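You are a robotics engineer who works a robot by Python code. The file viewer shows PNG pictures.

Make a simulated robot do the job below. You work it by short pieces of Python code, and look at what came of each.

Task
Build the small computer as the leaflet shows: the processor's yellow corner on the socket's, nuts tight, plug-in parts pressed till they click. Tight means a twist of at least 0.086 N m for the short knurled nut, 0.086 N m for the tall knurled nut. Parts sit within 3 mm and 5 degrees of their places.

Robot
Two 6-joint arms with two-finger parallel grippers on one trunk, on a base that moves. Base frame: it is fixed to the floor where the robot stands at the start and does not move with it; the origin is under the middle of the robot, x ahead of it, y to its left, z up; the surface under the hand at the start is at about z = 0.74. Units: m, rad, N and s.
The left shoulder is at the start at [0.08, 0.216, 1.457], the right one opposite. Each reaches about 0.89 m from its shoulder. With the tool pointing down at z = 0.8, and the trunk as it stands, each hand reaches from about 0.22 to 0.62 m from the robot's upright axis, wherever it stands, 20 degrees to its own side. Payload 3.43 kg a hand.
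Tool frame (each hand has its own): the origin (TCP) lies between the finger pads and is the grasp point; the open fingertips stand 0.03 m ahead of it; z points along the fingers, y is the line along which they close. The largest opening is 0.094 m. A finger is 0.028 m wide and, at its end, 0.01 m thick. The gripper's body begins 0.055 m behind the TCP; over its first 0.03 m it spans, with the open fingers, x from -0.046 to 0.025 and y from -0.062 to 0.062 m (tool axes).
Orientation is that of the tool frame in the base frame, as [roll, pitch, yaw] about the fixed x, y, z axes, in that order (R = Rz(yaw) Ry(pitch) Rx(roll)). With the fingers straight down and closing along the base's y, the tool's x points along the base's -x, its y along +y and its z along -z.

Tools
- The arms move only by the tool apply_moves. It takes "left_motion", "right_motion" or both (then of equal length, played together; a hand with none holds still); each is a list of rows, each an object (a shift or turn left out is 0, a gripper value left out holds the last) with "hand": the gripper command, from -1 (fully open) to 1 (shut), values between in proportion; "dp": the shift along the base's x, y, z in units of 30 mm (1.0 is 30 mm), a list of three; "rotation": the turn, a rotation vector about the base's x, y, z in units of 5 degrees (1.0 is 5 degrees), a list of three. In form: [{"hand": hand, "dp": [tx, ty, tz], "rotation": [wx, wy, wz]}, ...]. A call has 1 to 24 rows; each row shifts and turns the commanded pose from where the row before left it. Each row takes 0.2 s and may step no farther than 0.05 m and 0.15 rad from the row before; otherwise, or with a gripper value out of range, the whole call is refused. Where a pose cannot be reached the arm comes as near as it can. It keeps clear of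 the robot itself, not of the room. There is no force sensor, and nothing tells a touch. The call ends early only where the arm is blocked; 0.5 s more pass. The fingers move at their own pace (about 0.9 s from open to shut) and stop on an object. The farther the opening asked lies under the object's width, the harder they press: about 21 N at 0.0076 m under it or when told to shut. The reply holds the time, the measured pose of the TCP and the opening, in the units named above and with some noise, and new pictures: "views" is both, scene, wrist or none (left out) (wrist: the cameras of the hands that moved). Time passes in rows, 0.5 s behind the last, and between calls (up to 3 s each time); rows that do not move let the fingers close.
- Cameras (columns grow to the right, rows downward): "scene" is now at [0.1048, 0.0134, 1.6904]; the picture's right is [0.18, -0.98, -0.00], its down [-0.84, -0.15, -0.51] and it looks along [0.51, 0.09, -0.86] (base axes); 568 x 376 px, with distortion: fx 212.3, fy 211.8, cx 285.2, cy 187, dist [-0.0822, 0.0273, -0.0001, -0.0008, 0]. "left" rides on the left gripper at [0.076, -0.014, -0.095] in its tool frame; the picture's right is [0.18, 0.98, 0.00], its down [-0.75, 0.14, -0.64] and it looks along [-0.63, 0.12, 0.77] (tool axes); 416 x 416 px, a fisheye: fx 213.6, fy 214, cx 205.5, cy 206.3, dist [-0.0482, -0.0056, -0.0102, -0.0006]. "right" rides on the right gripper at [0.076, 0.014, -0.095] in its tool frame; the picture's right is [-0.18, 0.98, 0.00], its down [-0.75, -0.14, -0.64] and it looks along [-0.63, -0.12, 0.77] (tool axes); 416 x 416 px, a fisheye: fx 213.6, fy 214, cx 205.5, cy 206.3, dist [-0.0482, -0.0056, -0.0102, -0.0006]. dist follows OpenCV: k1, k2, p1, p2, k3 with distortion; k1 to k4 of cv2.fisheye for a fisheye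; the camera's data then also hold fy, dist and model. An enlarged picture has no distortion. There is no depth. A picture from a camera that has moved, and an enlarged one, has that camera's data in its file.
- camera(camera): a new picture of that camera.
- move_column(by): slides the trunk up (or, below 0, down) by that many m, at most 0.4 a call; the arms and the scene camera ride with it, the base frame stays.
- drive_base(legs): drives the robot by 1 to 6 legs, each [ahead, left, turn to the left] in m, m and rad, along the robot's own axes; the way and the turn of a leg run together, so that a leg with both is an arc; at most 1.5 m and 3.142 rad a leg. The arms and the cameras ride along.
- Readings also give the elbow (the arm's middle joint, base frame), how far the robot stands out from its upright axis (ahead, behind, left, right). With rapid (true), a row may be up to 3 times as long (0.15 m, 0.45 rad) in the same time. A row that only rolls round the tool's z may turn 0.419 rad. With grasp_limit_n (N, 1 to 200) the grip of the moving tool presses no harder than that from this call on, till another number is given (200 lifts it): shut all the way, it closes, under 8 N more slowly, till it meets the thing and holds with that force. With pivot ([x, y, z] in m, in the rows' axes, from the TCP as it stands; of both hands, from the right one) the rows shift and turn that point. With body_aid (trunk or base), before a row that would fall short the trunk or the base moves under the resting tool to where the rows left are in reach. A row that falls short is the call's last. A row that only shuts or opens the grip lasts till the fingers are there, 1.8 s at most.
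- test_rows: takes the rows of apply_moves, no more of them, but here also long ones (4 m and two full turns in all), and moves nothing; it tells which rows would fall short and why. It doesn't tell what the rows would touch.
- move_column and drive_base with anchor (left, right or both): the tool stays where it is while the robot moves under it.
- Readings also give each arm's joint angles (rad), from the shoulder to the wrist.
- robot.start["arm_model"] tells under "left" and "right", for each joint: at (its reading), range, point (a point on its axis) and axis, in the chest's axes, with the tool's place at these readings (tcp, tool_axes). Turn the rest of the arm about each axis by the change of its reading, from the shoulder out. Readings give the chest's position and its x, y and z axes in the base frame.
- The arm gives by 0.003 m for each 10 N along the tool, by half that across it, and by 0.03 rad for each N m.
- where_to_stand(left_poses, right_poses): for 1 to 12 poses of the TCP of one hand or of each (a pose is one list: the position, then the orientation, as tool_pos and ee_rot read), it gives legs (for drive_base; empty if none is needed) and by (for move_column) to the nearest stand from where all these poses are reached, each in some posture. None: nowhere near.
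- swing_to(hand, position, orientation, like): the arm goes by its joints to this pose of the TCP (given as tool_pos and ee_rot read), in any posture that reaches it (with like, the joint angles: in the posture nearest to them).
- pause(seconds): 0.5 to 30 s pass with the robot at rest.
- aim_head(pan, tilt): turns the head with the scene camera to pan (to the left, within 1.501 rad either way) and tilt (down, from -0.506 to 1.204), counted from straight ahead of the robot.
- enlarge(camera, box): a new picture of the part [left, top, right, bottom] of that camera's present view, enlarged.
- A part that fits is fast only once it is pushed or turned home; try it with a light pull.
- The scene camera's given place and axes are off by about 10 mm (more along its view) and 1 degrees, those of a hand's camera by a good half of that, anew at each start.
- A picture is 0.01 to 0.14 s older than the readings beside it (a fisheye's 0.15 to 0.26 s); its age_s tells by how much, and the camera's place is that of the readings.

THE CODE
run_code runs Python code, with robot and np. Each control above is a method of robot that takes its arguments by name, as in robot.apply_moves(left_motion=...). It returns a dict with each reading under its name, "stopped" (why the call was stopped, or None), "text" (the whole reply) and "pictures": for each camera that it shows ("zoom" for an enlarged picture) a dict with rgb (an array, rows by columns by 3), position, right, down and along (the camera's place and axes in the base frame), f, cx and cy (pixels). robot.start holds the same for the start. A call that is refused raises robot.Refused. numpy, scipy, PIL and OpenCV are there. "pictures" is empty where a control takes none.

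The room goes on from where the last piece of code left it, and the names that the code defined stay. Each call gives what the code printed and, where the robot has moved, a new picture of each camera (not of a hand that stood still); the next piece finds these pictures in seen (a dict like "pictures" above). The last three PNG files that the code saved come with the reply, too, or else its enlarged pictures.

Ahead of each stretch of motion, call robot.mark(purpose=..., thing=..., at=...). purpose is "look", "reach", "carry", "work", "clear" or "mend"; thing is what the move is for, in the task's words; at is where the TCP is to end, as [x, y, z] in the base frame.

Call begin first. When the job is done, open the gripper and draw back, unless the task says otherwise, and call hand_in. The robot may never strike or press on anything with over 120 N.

Request:
begin()

```text
The code runs in /workdir/runs/start0.
time: 0.0
left_tool_pos: [0.4407, 0.1328, 0.989]
left_ee_rot: [-3.141, 0.001, -3.141]
left_gripper_width: 0.0941
left_joint angles: [-0.222, 0.077, 0.0, 1.915, 0.0, -1.99, 0.222]
left_elbow: [0.1449, 0.2041, 1.0995]
right_tool_pos: [0.6249, -0.2245, 1.0417]
right_ee_rot: [-3.141, 0.001, 3.141]
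right_gripper_width: 0.0941
right_joint angles: [0.012, 0.592, 0.0, 1.314, 0.0, -1.908, -0.012]
right_elbow: [0.3115, -0.2216, 1.1772]
trunk travel left (down, up): [-0.788, 0.052]
robot x, y, heading: [0.0001, -0.0036, -0.001]
stands out: [0.671, 0.332, 0.304, 0.305]
chest position: [0.0011, -0.0015, 1.4562]
chest axes: [[1.0, 0.0, -0.0002], [0.0, 1.0, 0.0], [0.0002, 0.0, 1.0]]
head pan, tilt: [0.178, 1.03]
at 0 s; pictures: scene, right, left
```

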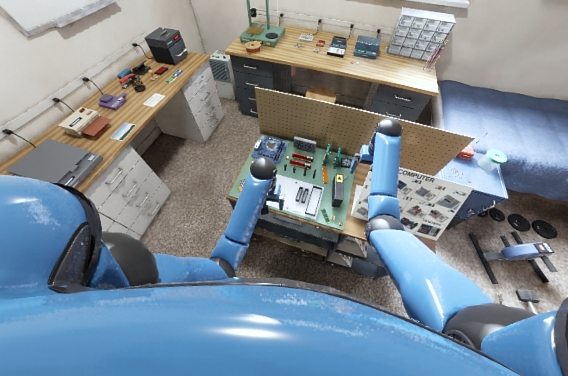

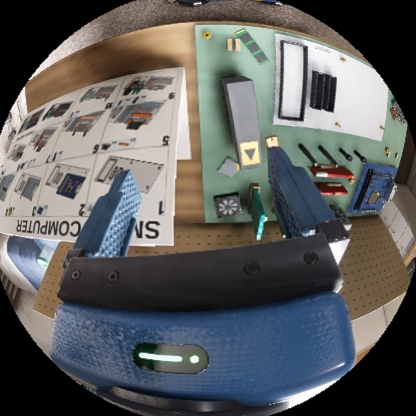

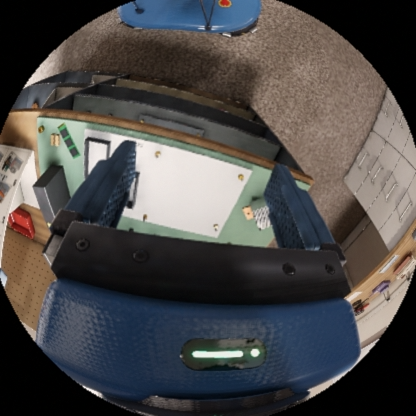

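```python
print(robot.start.keys())
for k,v in robot.start['pictures'].items():
    print(k,{a:(b if a!='rgb' else b.shape) for a,b in v.items()})
print(robot.start['arm_model'])
r=robot.enlarge(camera='scene',box=[220,120,360,240])
print(r['text'])
r=robot.enlarge(camera='scene',box=[345,150,485,250])
r=robot.enlarge(camera='right',box=[0,55,200,255])
```

```text
dict_keys(['stopped', 'text', 'time', 'left_tool_pos', 'left_ee_rot', 'left_gripper_width', 'left_joint angles', 'left_elbow', 'right_tool_pos', 'right_ee_rot', 'right_gripper_width', 'right_joint angles', 'right_elbow', 'trunk travel left (down, up)', 'robot x, y, heading', 'stands out', 'chest position', 'chest axes', 'head pan, tilt', 'pictures', 'arm_model'])
scene {'position': array([0.1048, 0.0134, 1.6904]), 'right': array([ 1.779e-01, -9.840e-01, -1.000e-04]), 'down': array([-0.8436, -0.1525, -0.5148]), 'along': array([ 0.5066,  0.0917, -0.8573]), 'f': 212.3, 'cx': 285.2, 'cy': 187.0, 'fy': 211.8, 'dist': array([-0.0822,  0.0273, -0.0001, -0.0008,  0.    ]), 'model': 'radial', 'age_s': 0.028, 'rgb': (376, 568, 3)}
right {'position': array([ 0.5491, -0.2089,  1.1354]), 'right': array([ 0.1836,  0.983 , -0.    ]), 'down': array([ 0.7547, -0.141 ,  0.6408]), 'along': array([ 0.6299, -0.1177, -0.7677]), 'f': 213.6, 'cx': 205.5, 'cy': 206.3, 'fy': 214.0, 'dist': array([-0.0482, -0.0056, -0.0102, -0.0006]), 'model': 'fisheye', 'age_s': 0.17, 'rgb': (416, 416, 3)}
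left {'position': array([0.3631, 0.1216, 1.0835]), 'right': array([-1.839e-01,  9.830e-01,  8.000e-04]), 'down': array([0.7536, 0.1404, 0.6423]), 'along': array([ 0.6312,  0.1188, -0.7665]), 'f': 213.6, 'cx': 205.5, 'cy': 206.3, 'fy': 214.0, 'dist': array([-0.0482, -0.0056, -0.0102, -0.0006]), 'model': 'fisheye', 'age_s': 0.251, 'rgb': (416, 416, 3)}
{'left': {'at': [-0.22166, 0.0761, 0.0, 1.91463, -0.00017, -1.99055, 0.22113], 'range': [[-1.8675, 1.8675], [-1.15192, 2.16421], [0.0, 0.0], [0.03491, 2.56563], [-2.86234, 2.86234], [-2.00713, 2.00713], [-3.00197, 3.00197]], 'point': [[0.0796, 0.2157, 0.1021], [0.0796, 0.2157, 0.0002], [0.0877, 0.2138, -0.1082], [0.1426, 0.2015, -0.3583], [0.2478, 0.1778, -0.3507], [0.4402, 0.1344, -0.2626], [0.4402, 0.1344, -0.3326]], 'axis': [[-0.0002, 0.0, 1.0], [-0.2198, -0.9755, 0.0], [0.0, 0.0, 0.0], [-0.2198, -0.9755, 0.0], [-0.8907, 0.2007, -0.4079], [-0.2197, -0.9756, -0.0002], [-0.0005, -0.0001, 1.0]], 'slides': [False, False, False, False, False, False, False], 'tcp': [0.4403, 0.1345, -0.4676], 'tool_axes': [[-1.0, 0.0003, -0.0005], [0.0003, 1.0, 0.0001], [0.0005, 0.0001, -1.0]]}, 'right': {'at': [0.01222, 0.59219, 0.0, 1.31493, -0.00017, -1.90695, -0.01239], 'range': [[-1.8675, 1.8675], [-1.15192, 2.16421], [0.0, 0.0], [0.03491, 2.56563], [-2.86234, 2.86234], [-2.00713, 2.00713], [-3.00197, 3.00197]], 'point': [[0.0796, -0.2156, 0.1021], [0.0796, -0.2156, 0.0002], [0.1403, -0.2164, -0.09], [0.3127, -0.2185, -0.2798], [0.4208, -0.2198, -0.2812], [0.6246, -0.2223, -0.2099], [0.6247, -0.2223, -0.2799]], 'axis': [[0.0002, 0.0, -1.0], [-0.0123, -0.9999, 0.0], [0.0, 0.0, 0.0], [-0.0123, -0.9999, 0.0], [0.9438, -0.0116, 0.3302], [-0.0123, -0.9999, 0.0001], [0.0003, -0.0001, -1.0]], 'slides': [False, False, False, False, False, False, False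], 'tcp': [0.6247, -0.2223, -0.4149], 'tool_axes': [[-1.0, -0.0002, -0.0003], [-0.0002, 1.0, -0.0001], [0.0003, -0.0001, -1.0]]}}
3.08 times; it has an f, cx and cy of its own
at 0 s; pictures: 002_zoom.png, 003_zoom.png, 004_zoom.png
```

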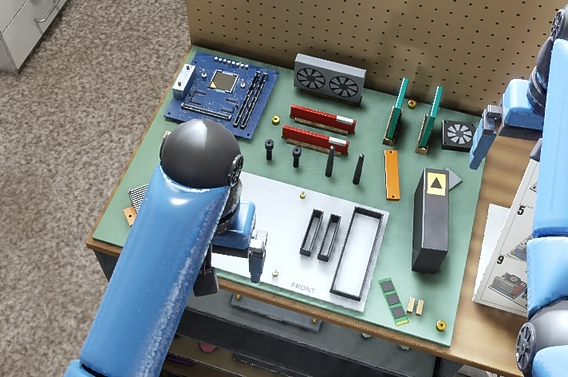

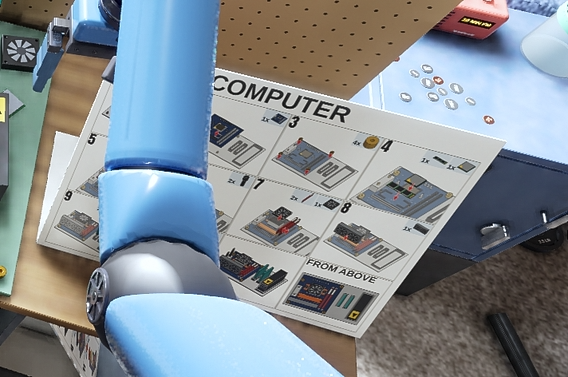

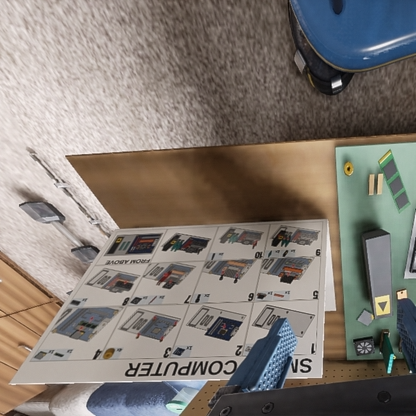

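```python
from PIL import Image
import cv2
def zoom(cam,box,name=None,rot=0,scale=1):
    r=robot.enlarge(camera=cam,box=list(box))
    p=r['pictures']['zoom']
    if name:
        im=Image.fromarray(p['rgb'])
        if rot: im=im.rotate(rot,expand=True)
        if scale!=1: im=im.resize((int(im.width*scale),int(im.height*scale)),Image.LANCZOS)
        im.save(name)
    return p
p=zoom('scene',[405,172,475,219],'a.png',scale=2)
print({a:(b if a!='rgb' else b.shape) for a,b in p.items()})
p=zoom('scene',[395,195,465,242],'b.png',scale=2)
p=zoom('right',[90,130,180,220],'c.png',rot=180,scale=2)
print({a:(b if a!='rgb' else b.shape) for a,b in p.items()})
```

```text
{'position': array([0.1048, 0.0134, 1.6904]), 'right': array([ 1.779e-01, -9.840e-01, -1.000e-04]), 'down': array([-0.8436, -0.1525, -0.5148]), 'along': array([ 0.5066,  0.0917, -0.8573]), 'f': 1550.2, 'cx': -898.5, 'cy': 122.1, 'age_s': 0.028, 'rgb': (377, 568, 3)}
{'position': array([ 0.5491, -0.2089,  1.1354]), 'right': array([ 0.1836,  0.983 , -0.    ]), 'down': array([ 0.7547, -0.141 ,  0.6408]), 'along': array([ 0.6299, -0.1177, -0.7677]), 'f': 782.6, 'cx': 510.0, 'cy': 347.5, 'age_s': 0.17, 'rgb': (416, 416, 3)}
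at 0 s; pictures: a.png, b.png, c.png
```

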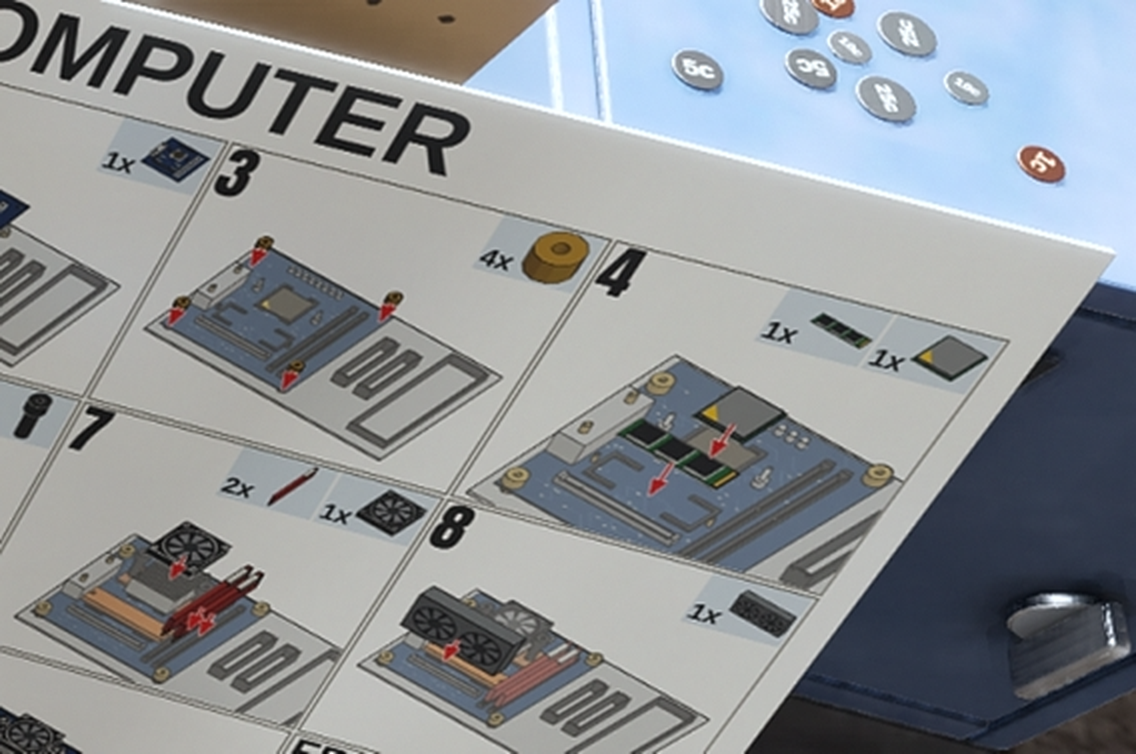

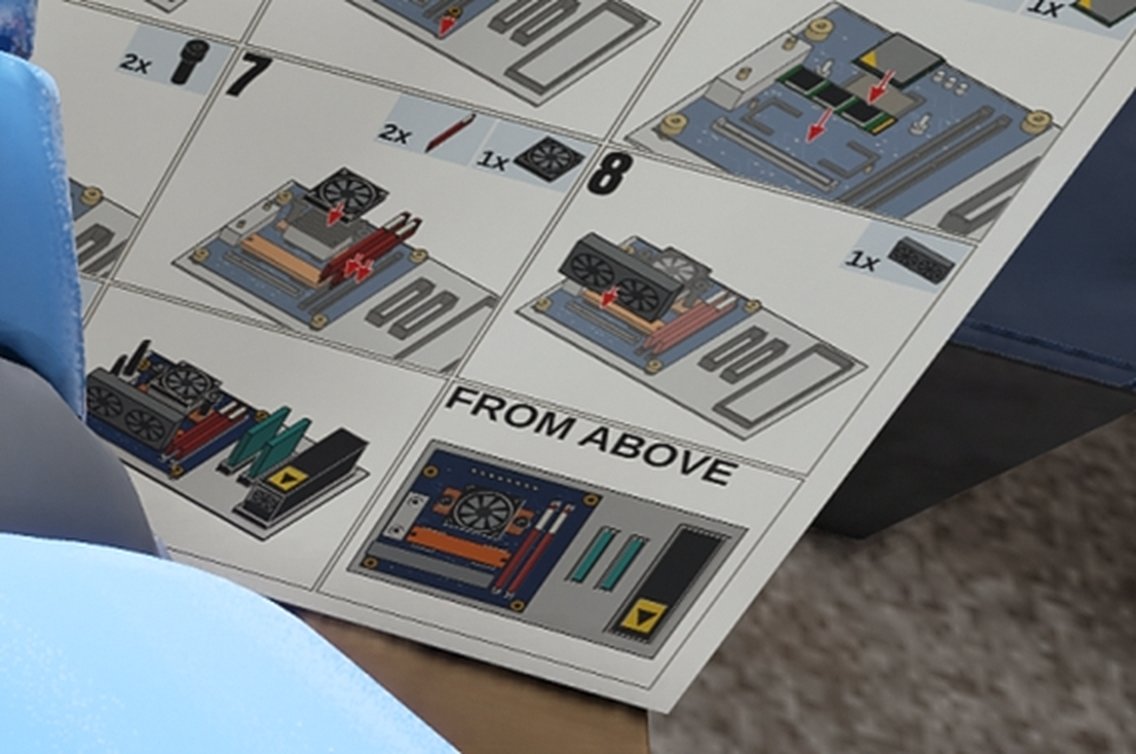

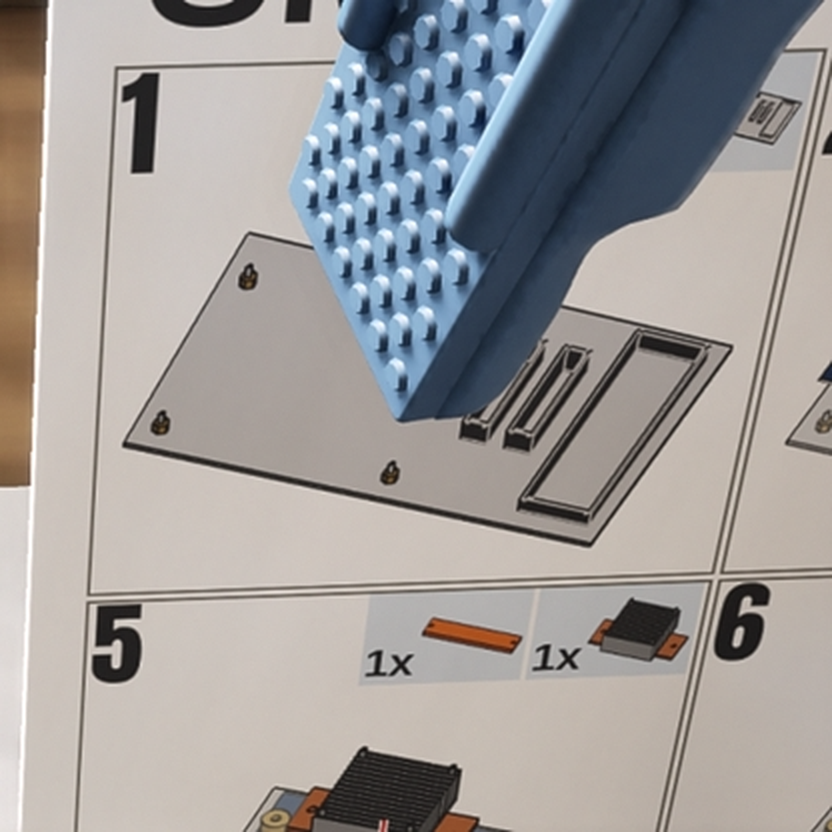

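```python
p=zoom('right',[100,85,180,165],'a.png',rot=180,scale=2.5)
p=zoom('right',[55,90,125,160],'b.png',rot=180,scale=2.5)
p=zoom('right',[100,60,175,135],'c.png',rot=180,scale=2.5)
```

```text
at 0 s; pictures: a.png, b.png, c.png
```

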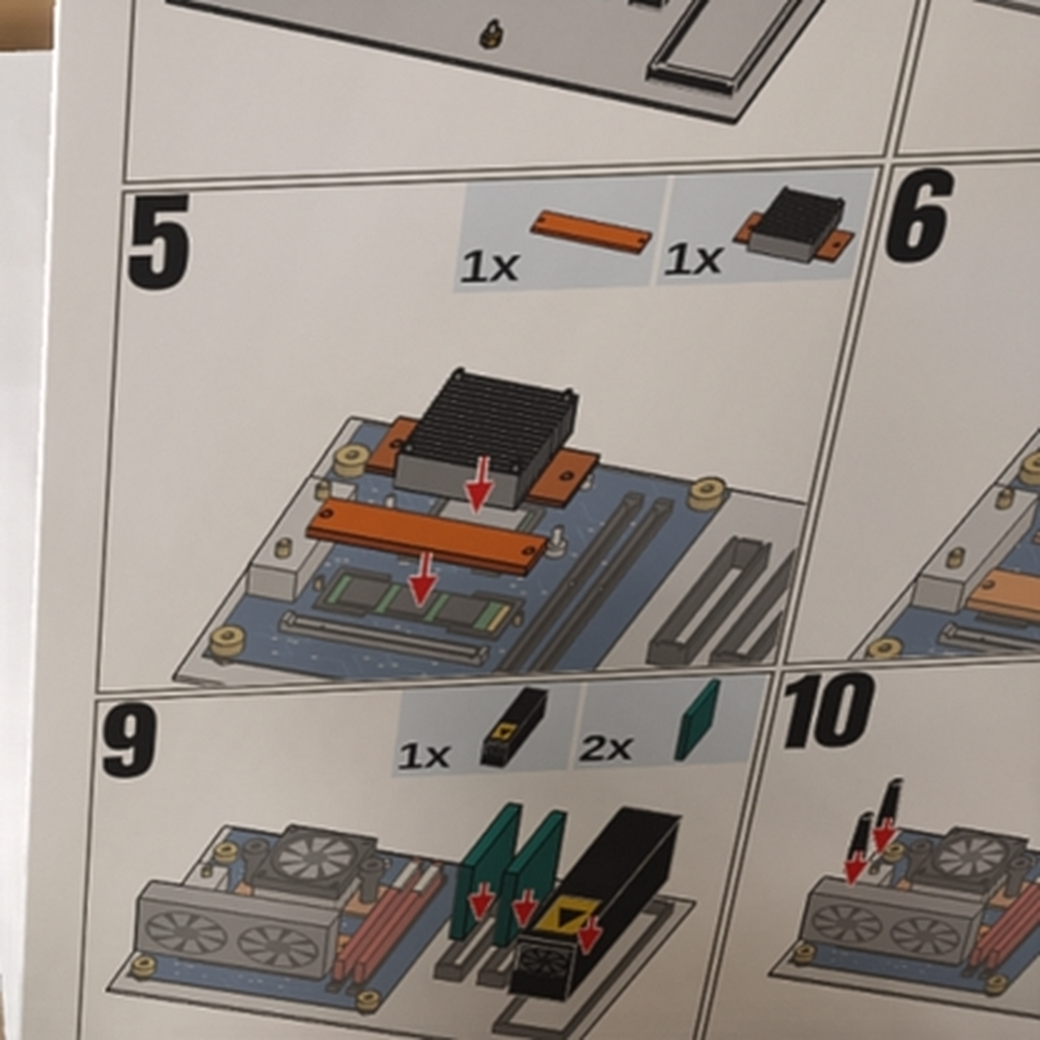

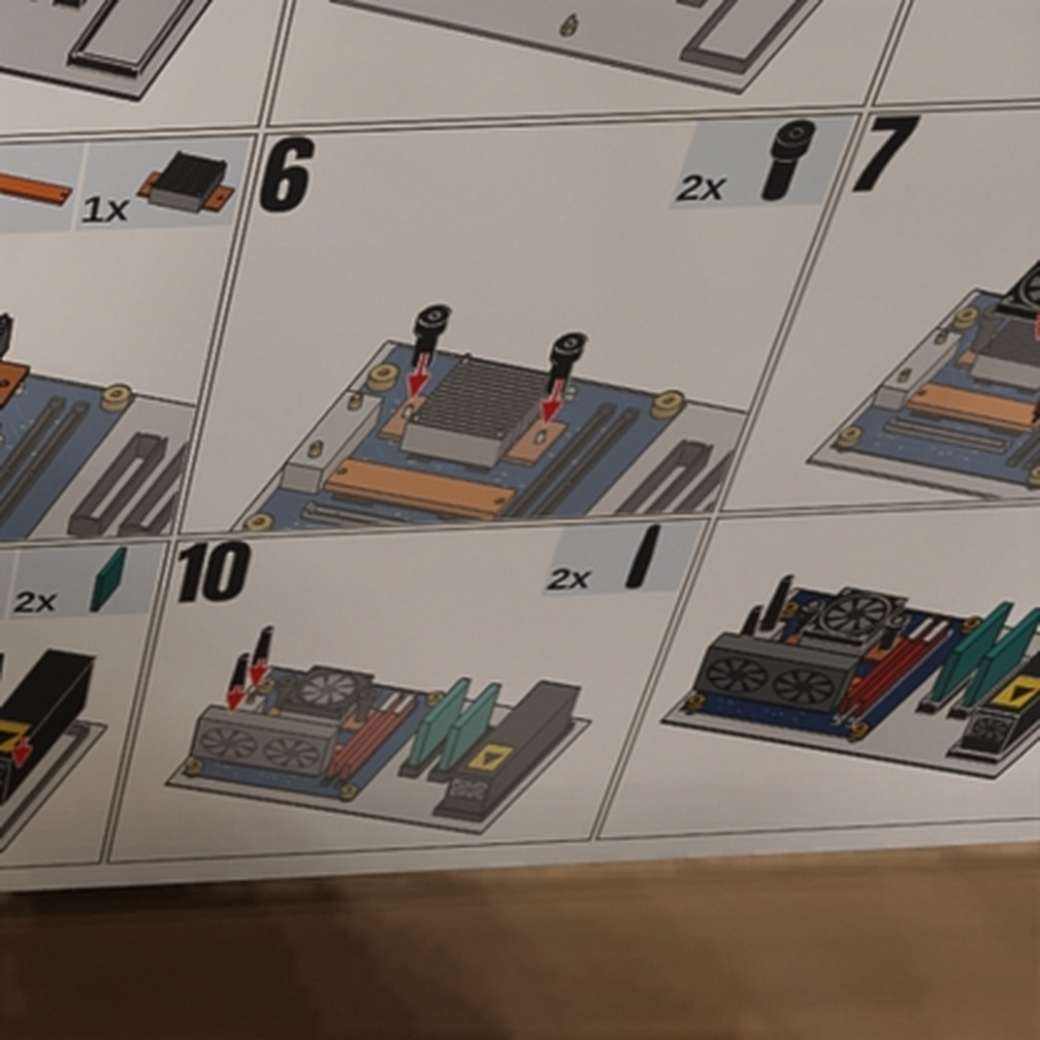

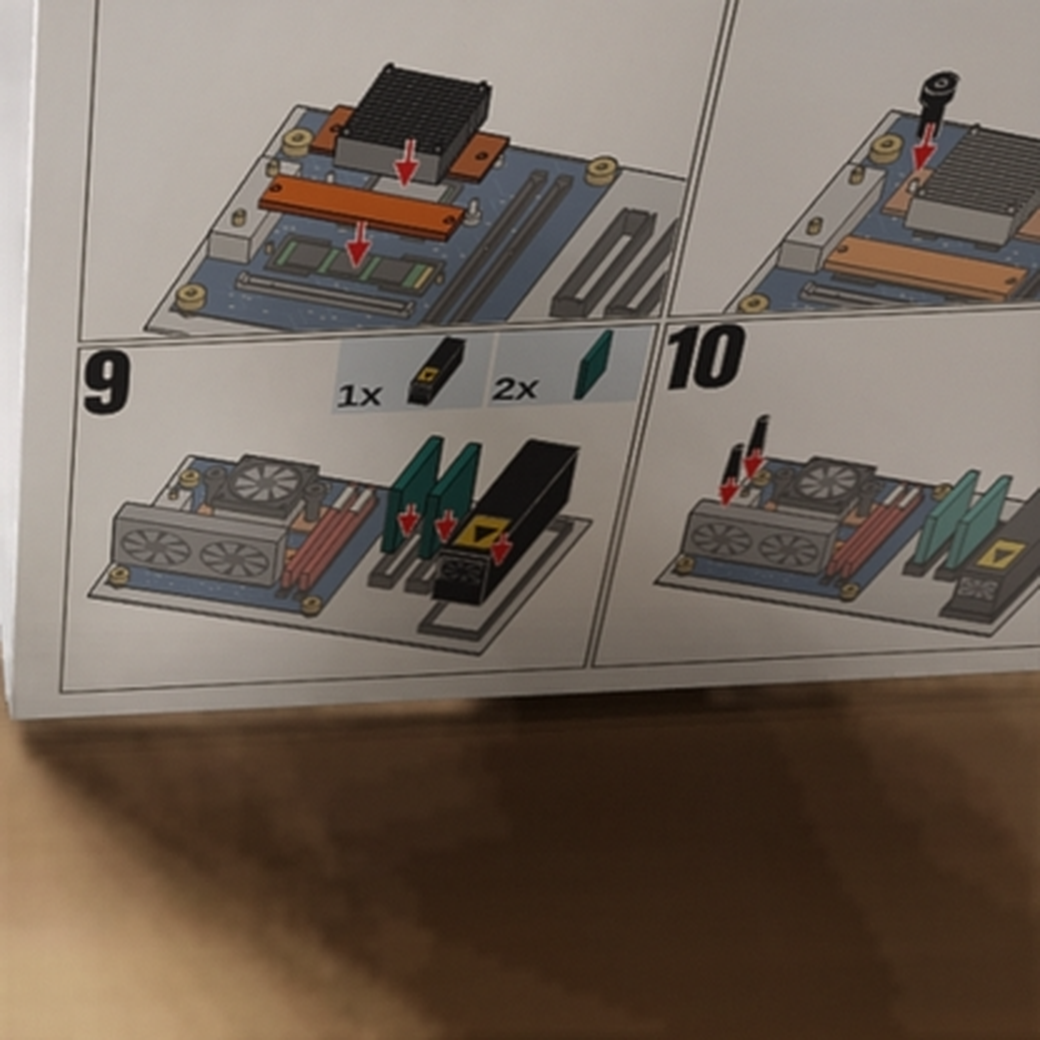

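```python
p=zoom('right',[45,135,115,205],'a.png',rot=180,scale=2.2)
p=zoom('scene',[245,128,315,175],'b.png',scale=2)
p=zoom('scene',[295,135,365,182],'c.png',scale=2)
```

```text
at 0 s; pictures: a.png, b.png, c.png
```

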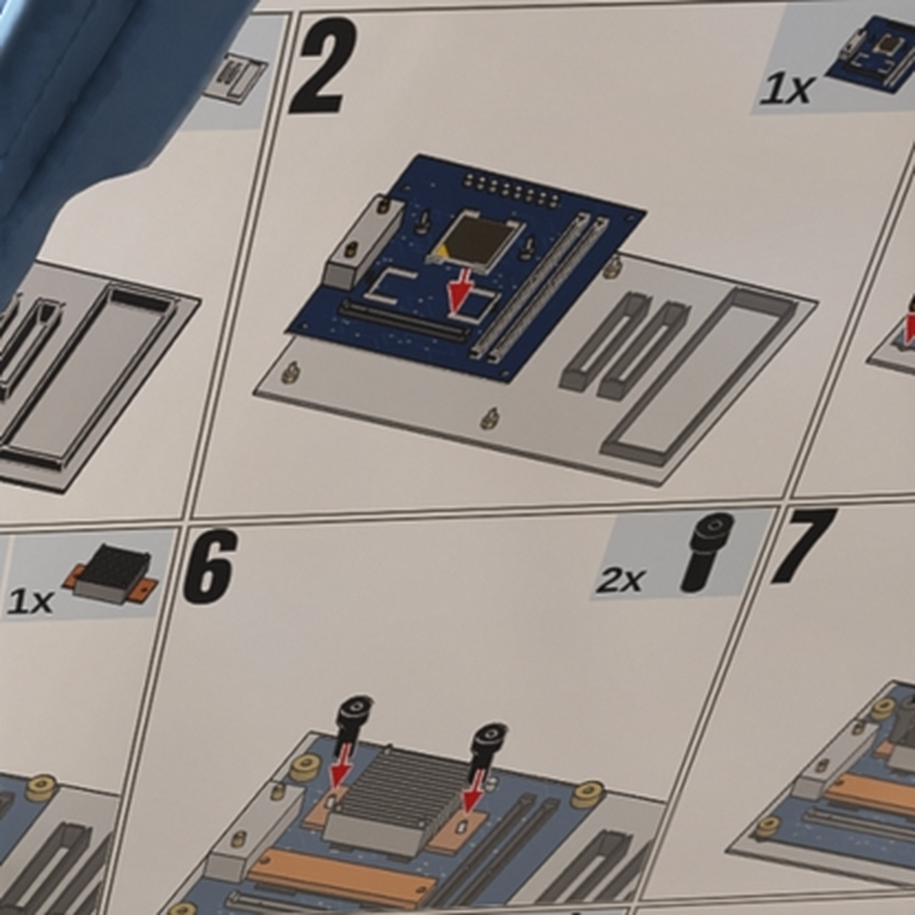

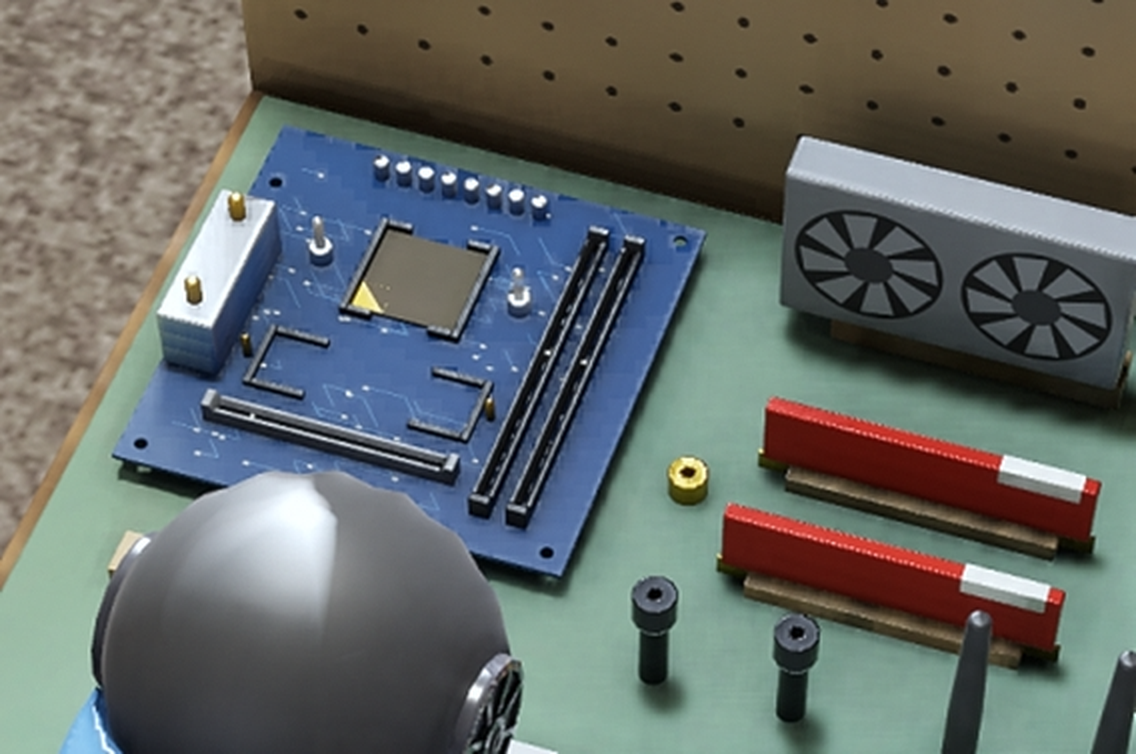

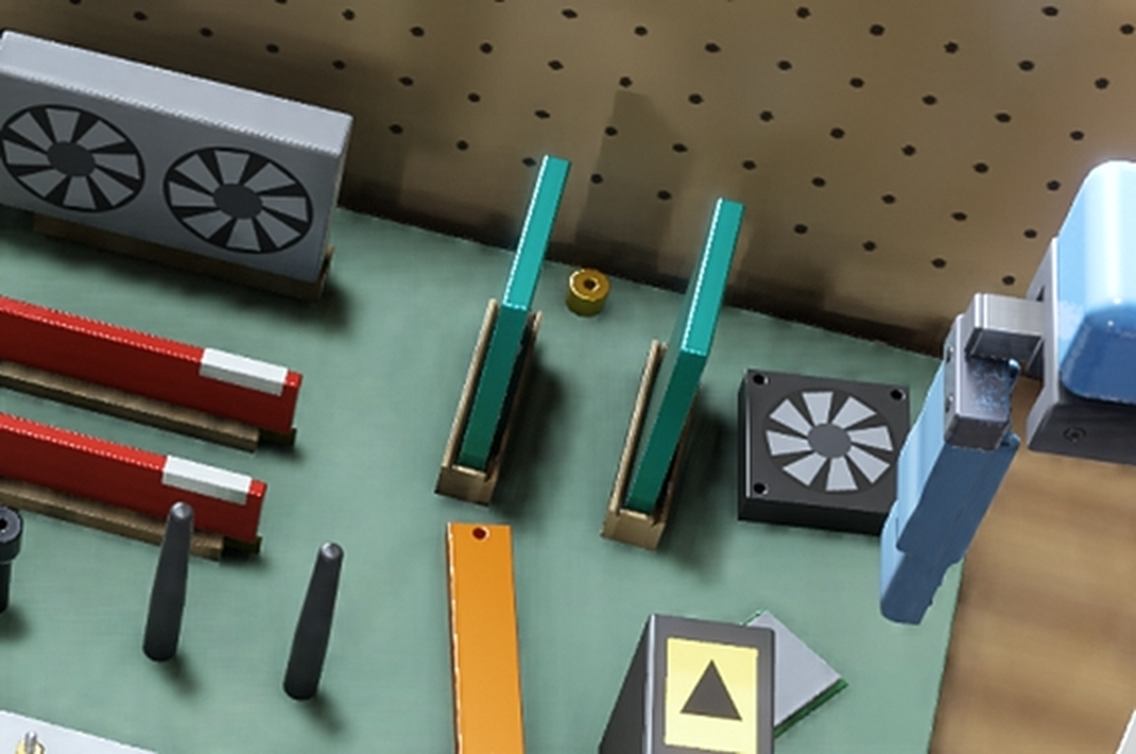

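```python
p=zoom('scene',[225,160,295,207],'a.png',scale=2)
p=zoom('scene',[275,165,345,212],'b.png',scale=2)
p=zoom('scene',[295,185,365,232],'c.png',scale=2)
```

```text
at 0 s; pictures: a.png, b.png, c.png
```

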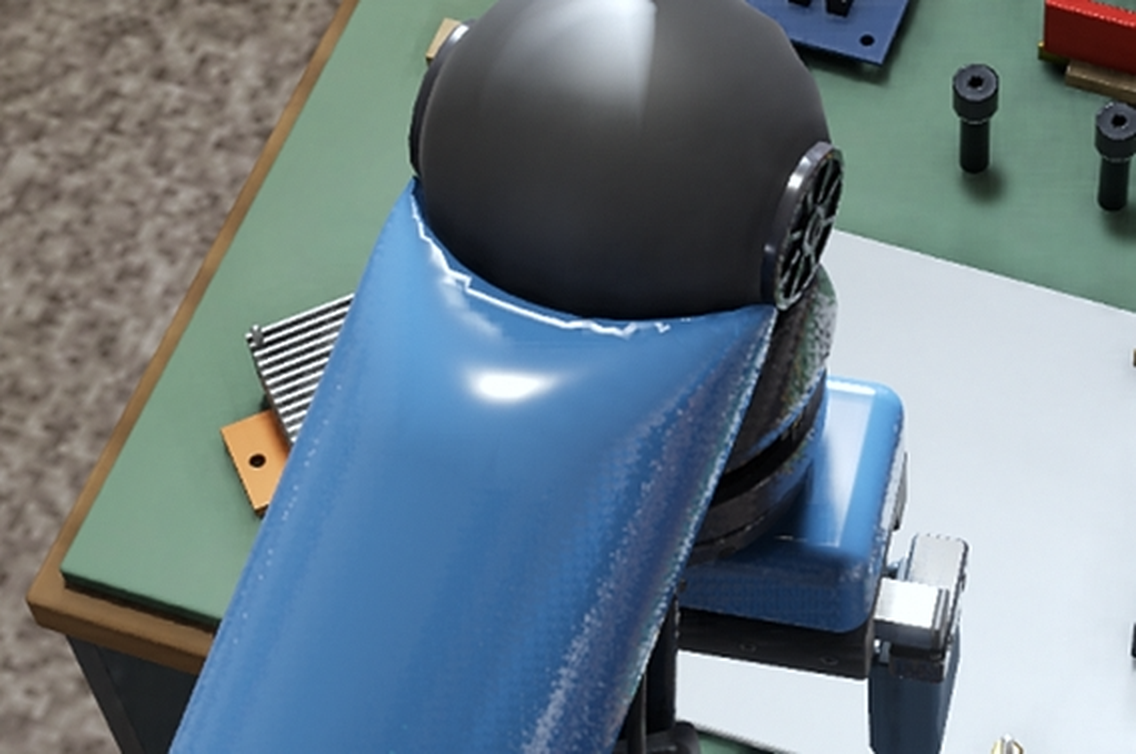

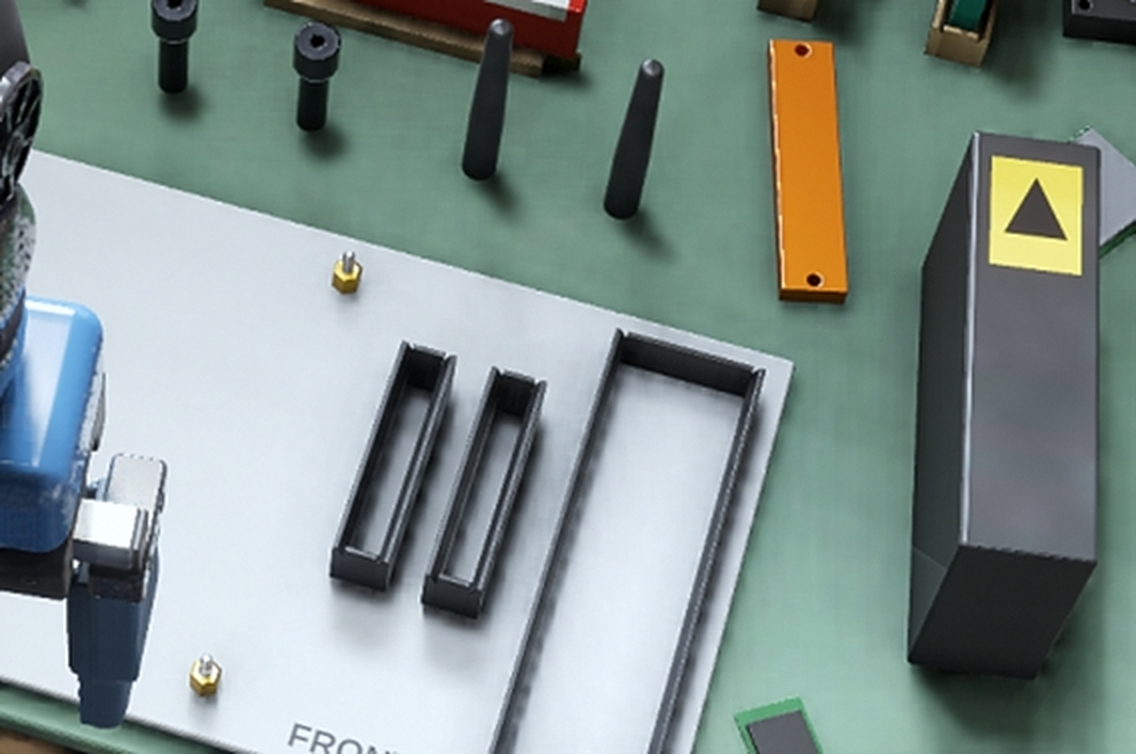

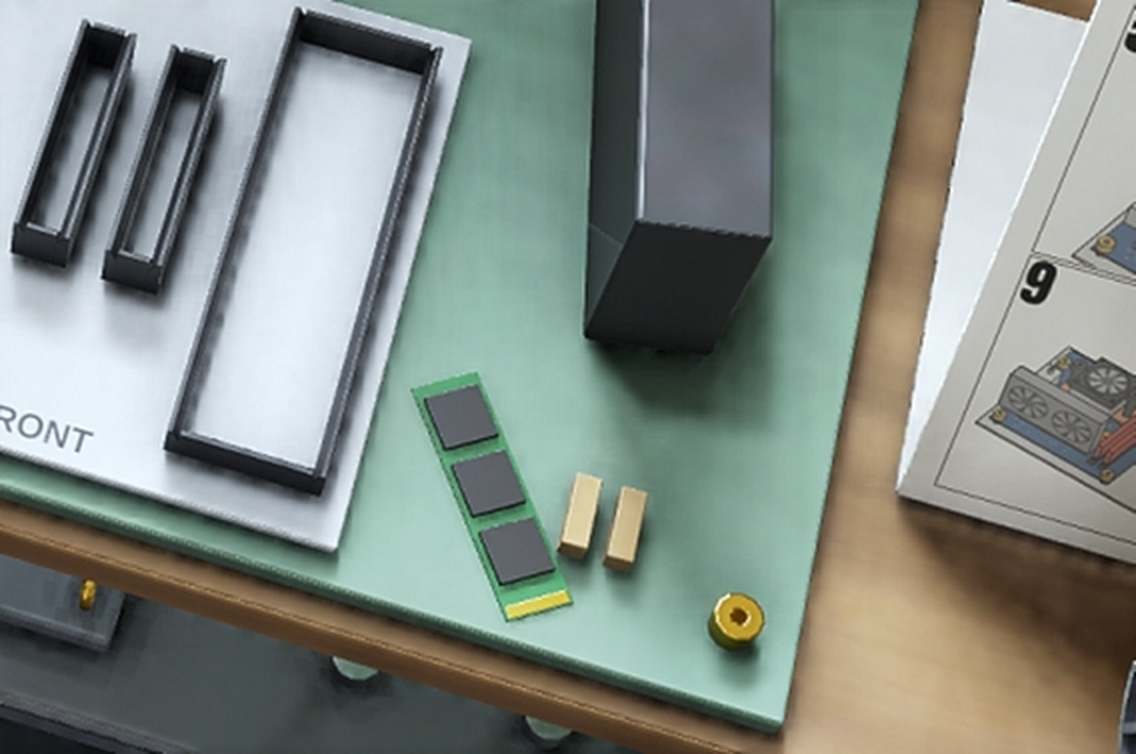

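```python
p=zoom('left',[190,130,320,260],'a.png',rot=180,scale=2.2)
p=zoom('right',[200,125,300,225],'b.png',rot=180,scale=2.2)
p=zoom('right',[290,110,410,230],'c.png',rot=180,scale=2.2)
```

```text
at 0 s; pictures: a.png, b.png, c.png
```

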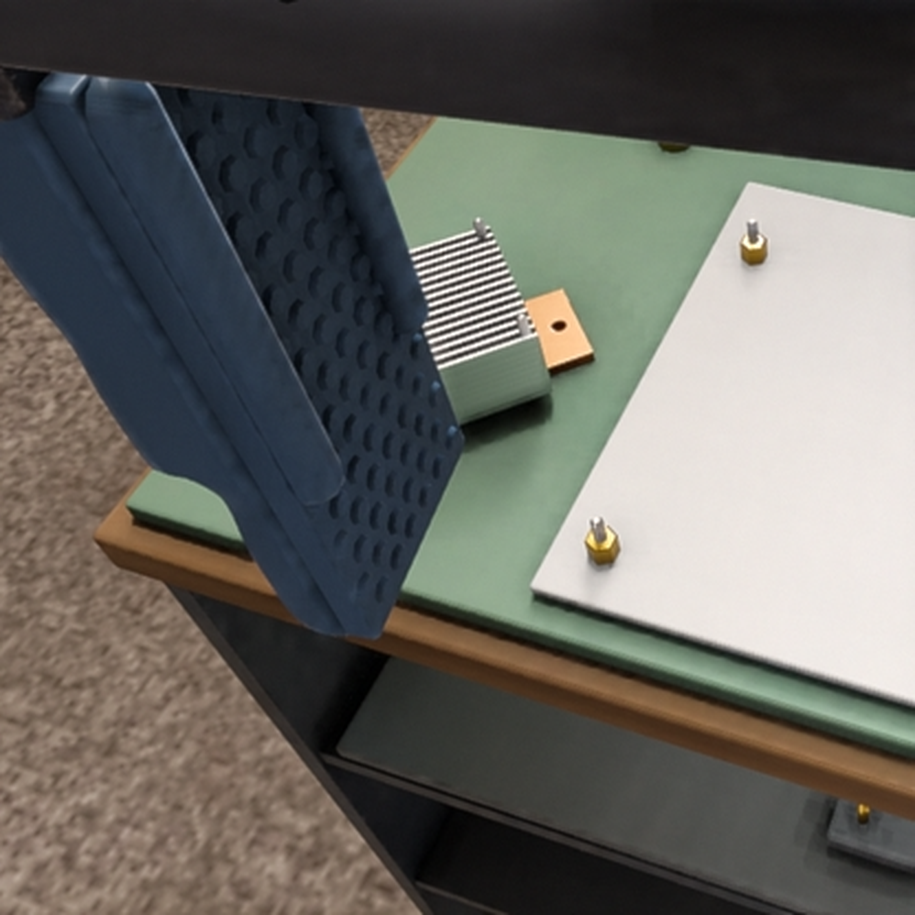

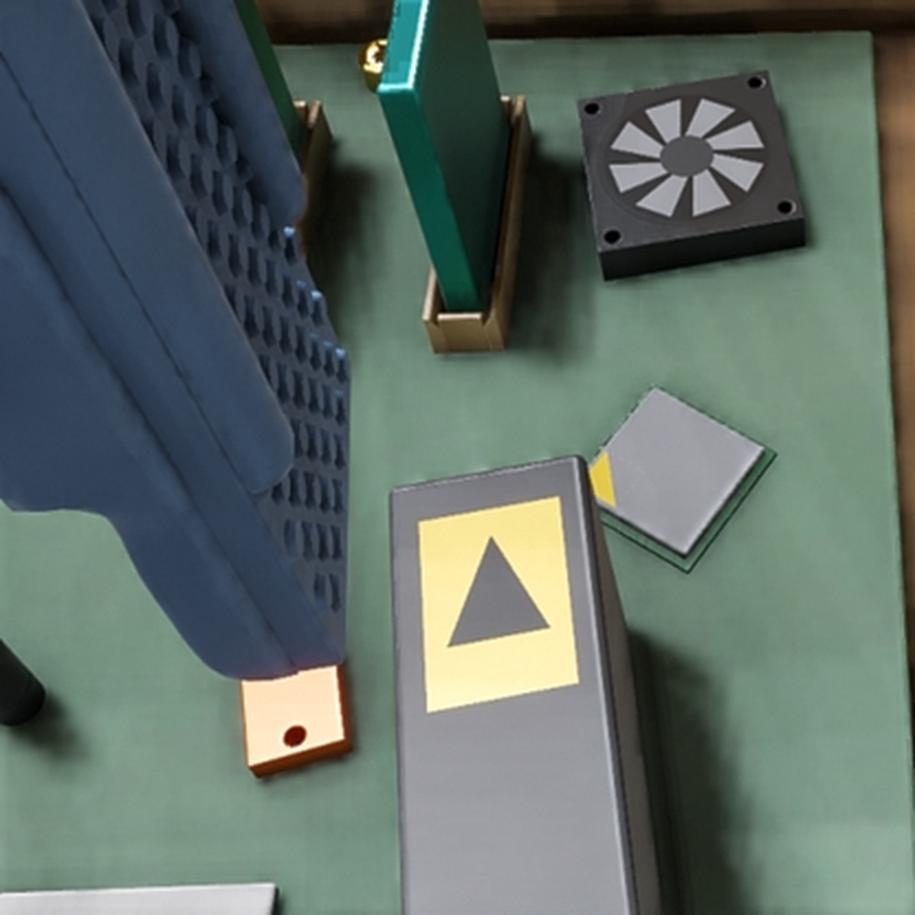

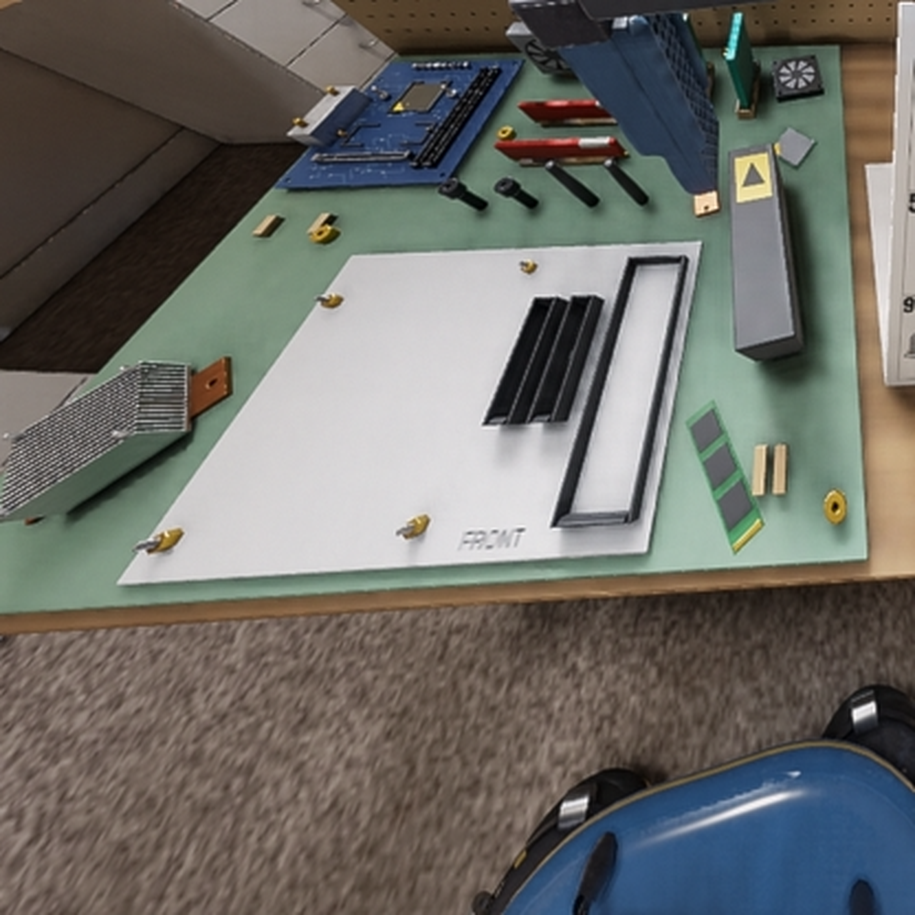

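```python
import time, os
print(os.getcwd(), os.cpu_count())
lib=r'''
import numpy as np, cv2, time, pickle
from PIL import Image, ImageDraw
from scipy.spatial.transform import Rotation as Rot
from scipy.optimize import least_squares
np.set_printoptions(precision=4,suppress=True,linewidth=160)
def camR(p):
    R=np.stack([p['right'],p['down'],p['along']],1)
    u,s,vt=np.linalg.svd(R); return u@vt
CAL={'scene':np.zeros(6),'left':np.zeros(6),'right':np.zeros(6)}
def campose(p,cal=None):
    R=camR(p); t=np.array(p['position'],float)
    c=CAL[p['cam']] if cal is None else cal
    t=t+R@c[:3]; R=R@Rot.from_rotvec(c[3:]).as_matrix()
    if 'adj' in p and cal is None:
        a=p['adj']; t=t+a[:3]; R=Rot.from_rotvec(a[3:]).as_matrix()@R
    return R,t
def projc(p,Q):
    if p.get('model')=='fisheye':
        r=np.hypot(Q[...,0],Q[...,1])+1e-12; th=np.arctan2(r,Q[...,2]); k=p['dist']
        td=th*(1+k[0]*th**2+k[1]*th**4+k[2]*th**6+k[3]*th**8)
        return np.stack([p['f']*td*Q[...,0]/r+p['cx'],p['fy']*td*Q[...,1]/r+p['cy']],-1)
    x=Q[...,0]/Q[...,2]; y=Q[...,1]/Q[...,2]
    if p.get('model')=='radial':
        k=p['dist']; r2=x*x+y*y; d=1+k[0]*r2+k[1]*r2*r2
        x,y=x*d+2*k[2]*x*y+k[3]*(r2+2*x*x), y*d+k[2]*(r2+2*y*y)+2*k[3]*x*y
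        return np.stack([p['f']*x+p['cx'],p['fy']*y+p['cy']],-1)
    return np.stack([p['f']*x+p['cx'],p['f']*y+p['cy']],-1)
def proj(p,P,cal=None):
    R,t=campose(p,cal); return projc(p,(np.asarray(P,float)-t)@R)
def rayc(p,uv):
    uv=np.asarray(uv,float)
    x=(uv[...,0]-p['cx'])/p['f']; y=(uv[...,1]-p['cy'])/p.get('fy',p['f'])
    if p.get('model')=='fisheye':
        td=np.hypot(x,y)+1e-12; th=td.copy(); k=p['dist']
        for i in range(30): th=td/(1+k[0]*th**2+k[1]*th**4+k[2]*th**6+k[3]*th**8)
        d=np.stack([np.sin(th)*x/td,np.sin(th)*y/td,np.cos(th)],-1)
    elif p.get('model')=='radial':
        q=cv2.undistortPoints(uv.reshape(-1,1,2),np.array([[p['f'],0,p['cx']],[0,p['fy'],p['cy']],[0,0,1]]),p['dist']).reshape(uv.shape)
        d=np.stack([q[...,0],q[...,1],np.ones_like(x)],-1)
    else: d=np.stack([x,y,np.ones_like(x)],-1)
    return d/np.linalg.norm(d,axis=-1,keepdims=True)
def ray(p,uv):
    R,t=campose(p); return t,rayc(p,uv)@R.T
def onz(p,uv,z):
    t,d=ray(p,uv); return t+d*((z-t[2])/d[...,2])[...,None]
def tri(obs):
    A=np.zeros((3,3));b=np.zeros(3);rs=[ray(p,uv) for p,uv in obs]
    for t,d in rs:
        M=np.eye(3)-np.outer(d,d);A+=M;b+=M@t
    X=np.linalg.solve(A,b)
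    return X,[float(np.linalg.norm(np.cross(X-t,d))) for t,d in rs]
def zoom(cam,box,name=None,rot=0,scale=1):
    r=robot.enlarge(camera=cam,box=[float(b) for b in box])
    p=r['pictures']['zoom']; p['cam']=cam
    if name:
        im=Image.fromarray(p['rgb'])
        if rot: im=im.rotate(rot,expand=True)
        if scale!=1: im=im.resize((int(im.width*scale),int(im.height*scale)),Image.LANCZOS)
        im.save(name)
    return p
def snap(cam):
    r=robot.camera(camera=cam); p=r['pictures'][cam]; p['cam']=cam; return p
def sample(pics,P):
    out=np.zeros(P.shape[:-1]+(3,),np.uint8); best=np.zeros(P.shape[:-1])
    for p in pics:
        R,t=campose(p); Q=(P-t)@R; uv=projc(p,Q).astype(np.float32); h,w=p['rgb'].shape[:2]
        m=np.minimum(np.minimum(uv[...,0],w-1-uv[...,0]),np.minimum(uv[...,1],h-1-uv[...,1]))
        sc=np.where((m>1)&(Q[...,2]>0),p['f']+np.minimum(m,200),0)
        if not (sc>best).any(): continue
        im=cv2.remap(p['rgb'],uv[...,0],uv[...,1],cv2.INTER_CUBIC)
        k=sc>best; out[k]=im[k]; best[k]=sc[k]
    return out
def ortho(pics,z,xr,yr,res,name=None,grid=0.01,marks=(),gain=1.0):
    # up = +x, left = +y
    xs=np.arange(xr[1],xr[0],-res); ys=np.arange(yr[1],yr[0],-res)
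    X,Y=np.meshgrid(xs,ys,indexing='ij'); P=np.stack([X,Y,np.full_like(X,z)],-1)
    a=sample(pics,P)
    if gain!=1: a=(255*(a/255.)**(1/gain)).astype(np.uint8)
    if name or grid:
        im=Image.fromarray(a); d=ImageDraw.Draw(im,'RGBA')
        if grid:
            for x in np.arange(np.ceil(xr[0]/grid)*grid,xr[1],grid):
                v=(xr[1]-x)/res; d.line([(0,v),(im.width,v)],fill=(255,255,0,50)); d.text((1,v-10),'%.0f'%(x*1000),fill=(255,255,0,255))
            for y in np.arange(np.ceil(yr[0]/grid)*grid,yr[1],grid):
                u=(yr[1]-y)/res; d.line([(u,0),(u,im.height)],fill=(255,255,0,50)); d.text((u+2,1),'%.0f'%(y*1000),fill=(255,255,0,255))
        for m in marks:
            u=(yr[1]-m[1])/res; v=(xr[1]-m[0])/res
            d.line([(u-5,v),(u+5,v)],fill=(255,0,255,255)); d.line([(u,v-5),(u,v+5)],fill=(255,0,255,255))
        if name: im.save(name)
        return np.array(im)
    return a
def tiles(cam,box,k=6.0):
    W,H=(568,376) if cam=='scene' else (416,416)
    w,h=W/k,H/k
    nx=max(1,int(np.ceil((box[2]-box[0]-w*.15)/(w*.85)))); ny=max(1,int(np.ceil((box[3]-box[1]-h*.15)/(h*.85))))
    cx=np.linspace(box[0]+w/2,box[2]-w/2,nx) if nx>1 else [(box[0]+box[2])/2]
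    cy=np.linspace(box[1]+h/2,box[3]-h/2,ny) if ny>1 else [(box[1]+box[3])/2]
    return [zoom(cam,[max(0,x-w/2),max(0,y-h/2),min(W,x+w/2),min(H,y+h/2)]) for x in cx for y in cy]
'''
open('lib1.py','w').write(lib); exec(lib)
t0=time.time()
S0=tiles('scene',[222,125,368,235]); print(len(S0),time.time()-t0)
R0=tiles('right',[190,15,410,235],k=5);  print(len(R0),time.time()-t0)
L0=tiles('left',[30,110,320,260],k=5); print(len(L0),time.time()-t0)
ortho(S0,0.745,(0.34,0.88),(-0.26,0.40),0.0006,'a.png',grid=0.05);
ortho(R0,0.745,(0.34,0.88),(-0.26,0.40),0.0006,'b.png',grid=0.05);
```

```text
/workdir/runs/start0 2
4 1.7223386764526367
9 5.2769694328308105
8 8.744207620620728
at 0 s; pictures: a.png, b.png
```

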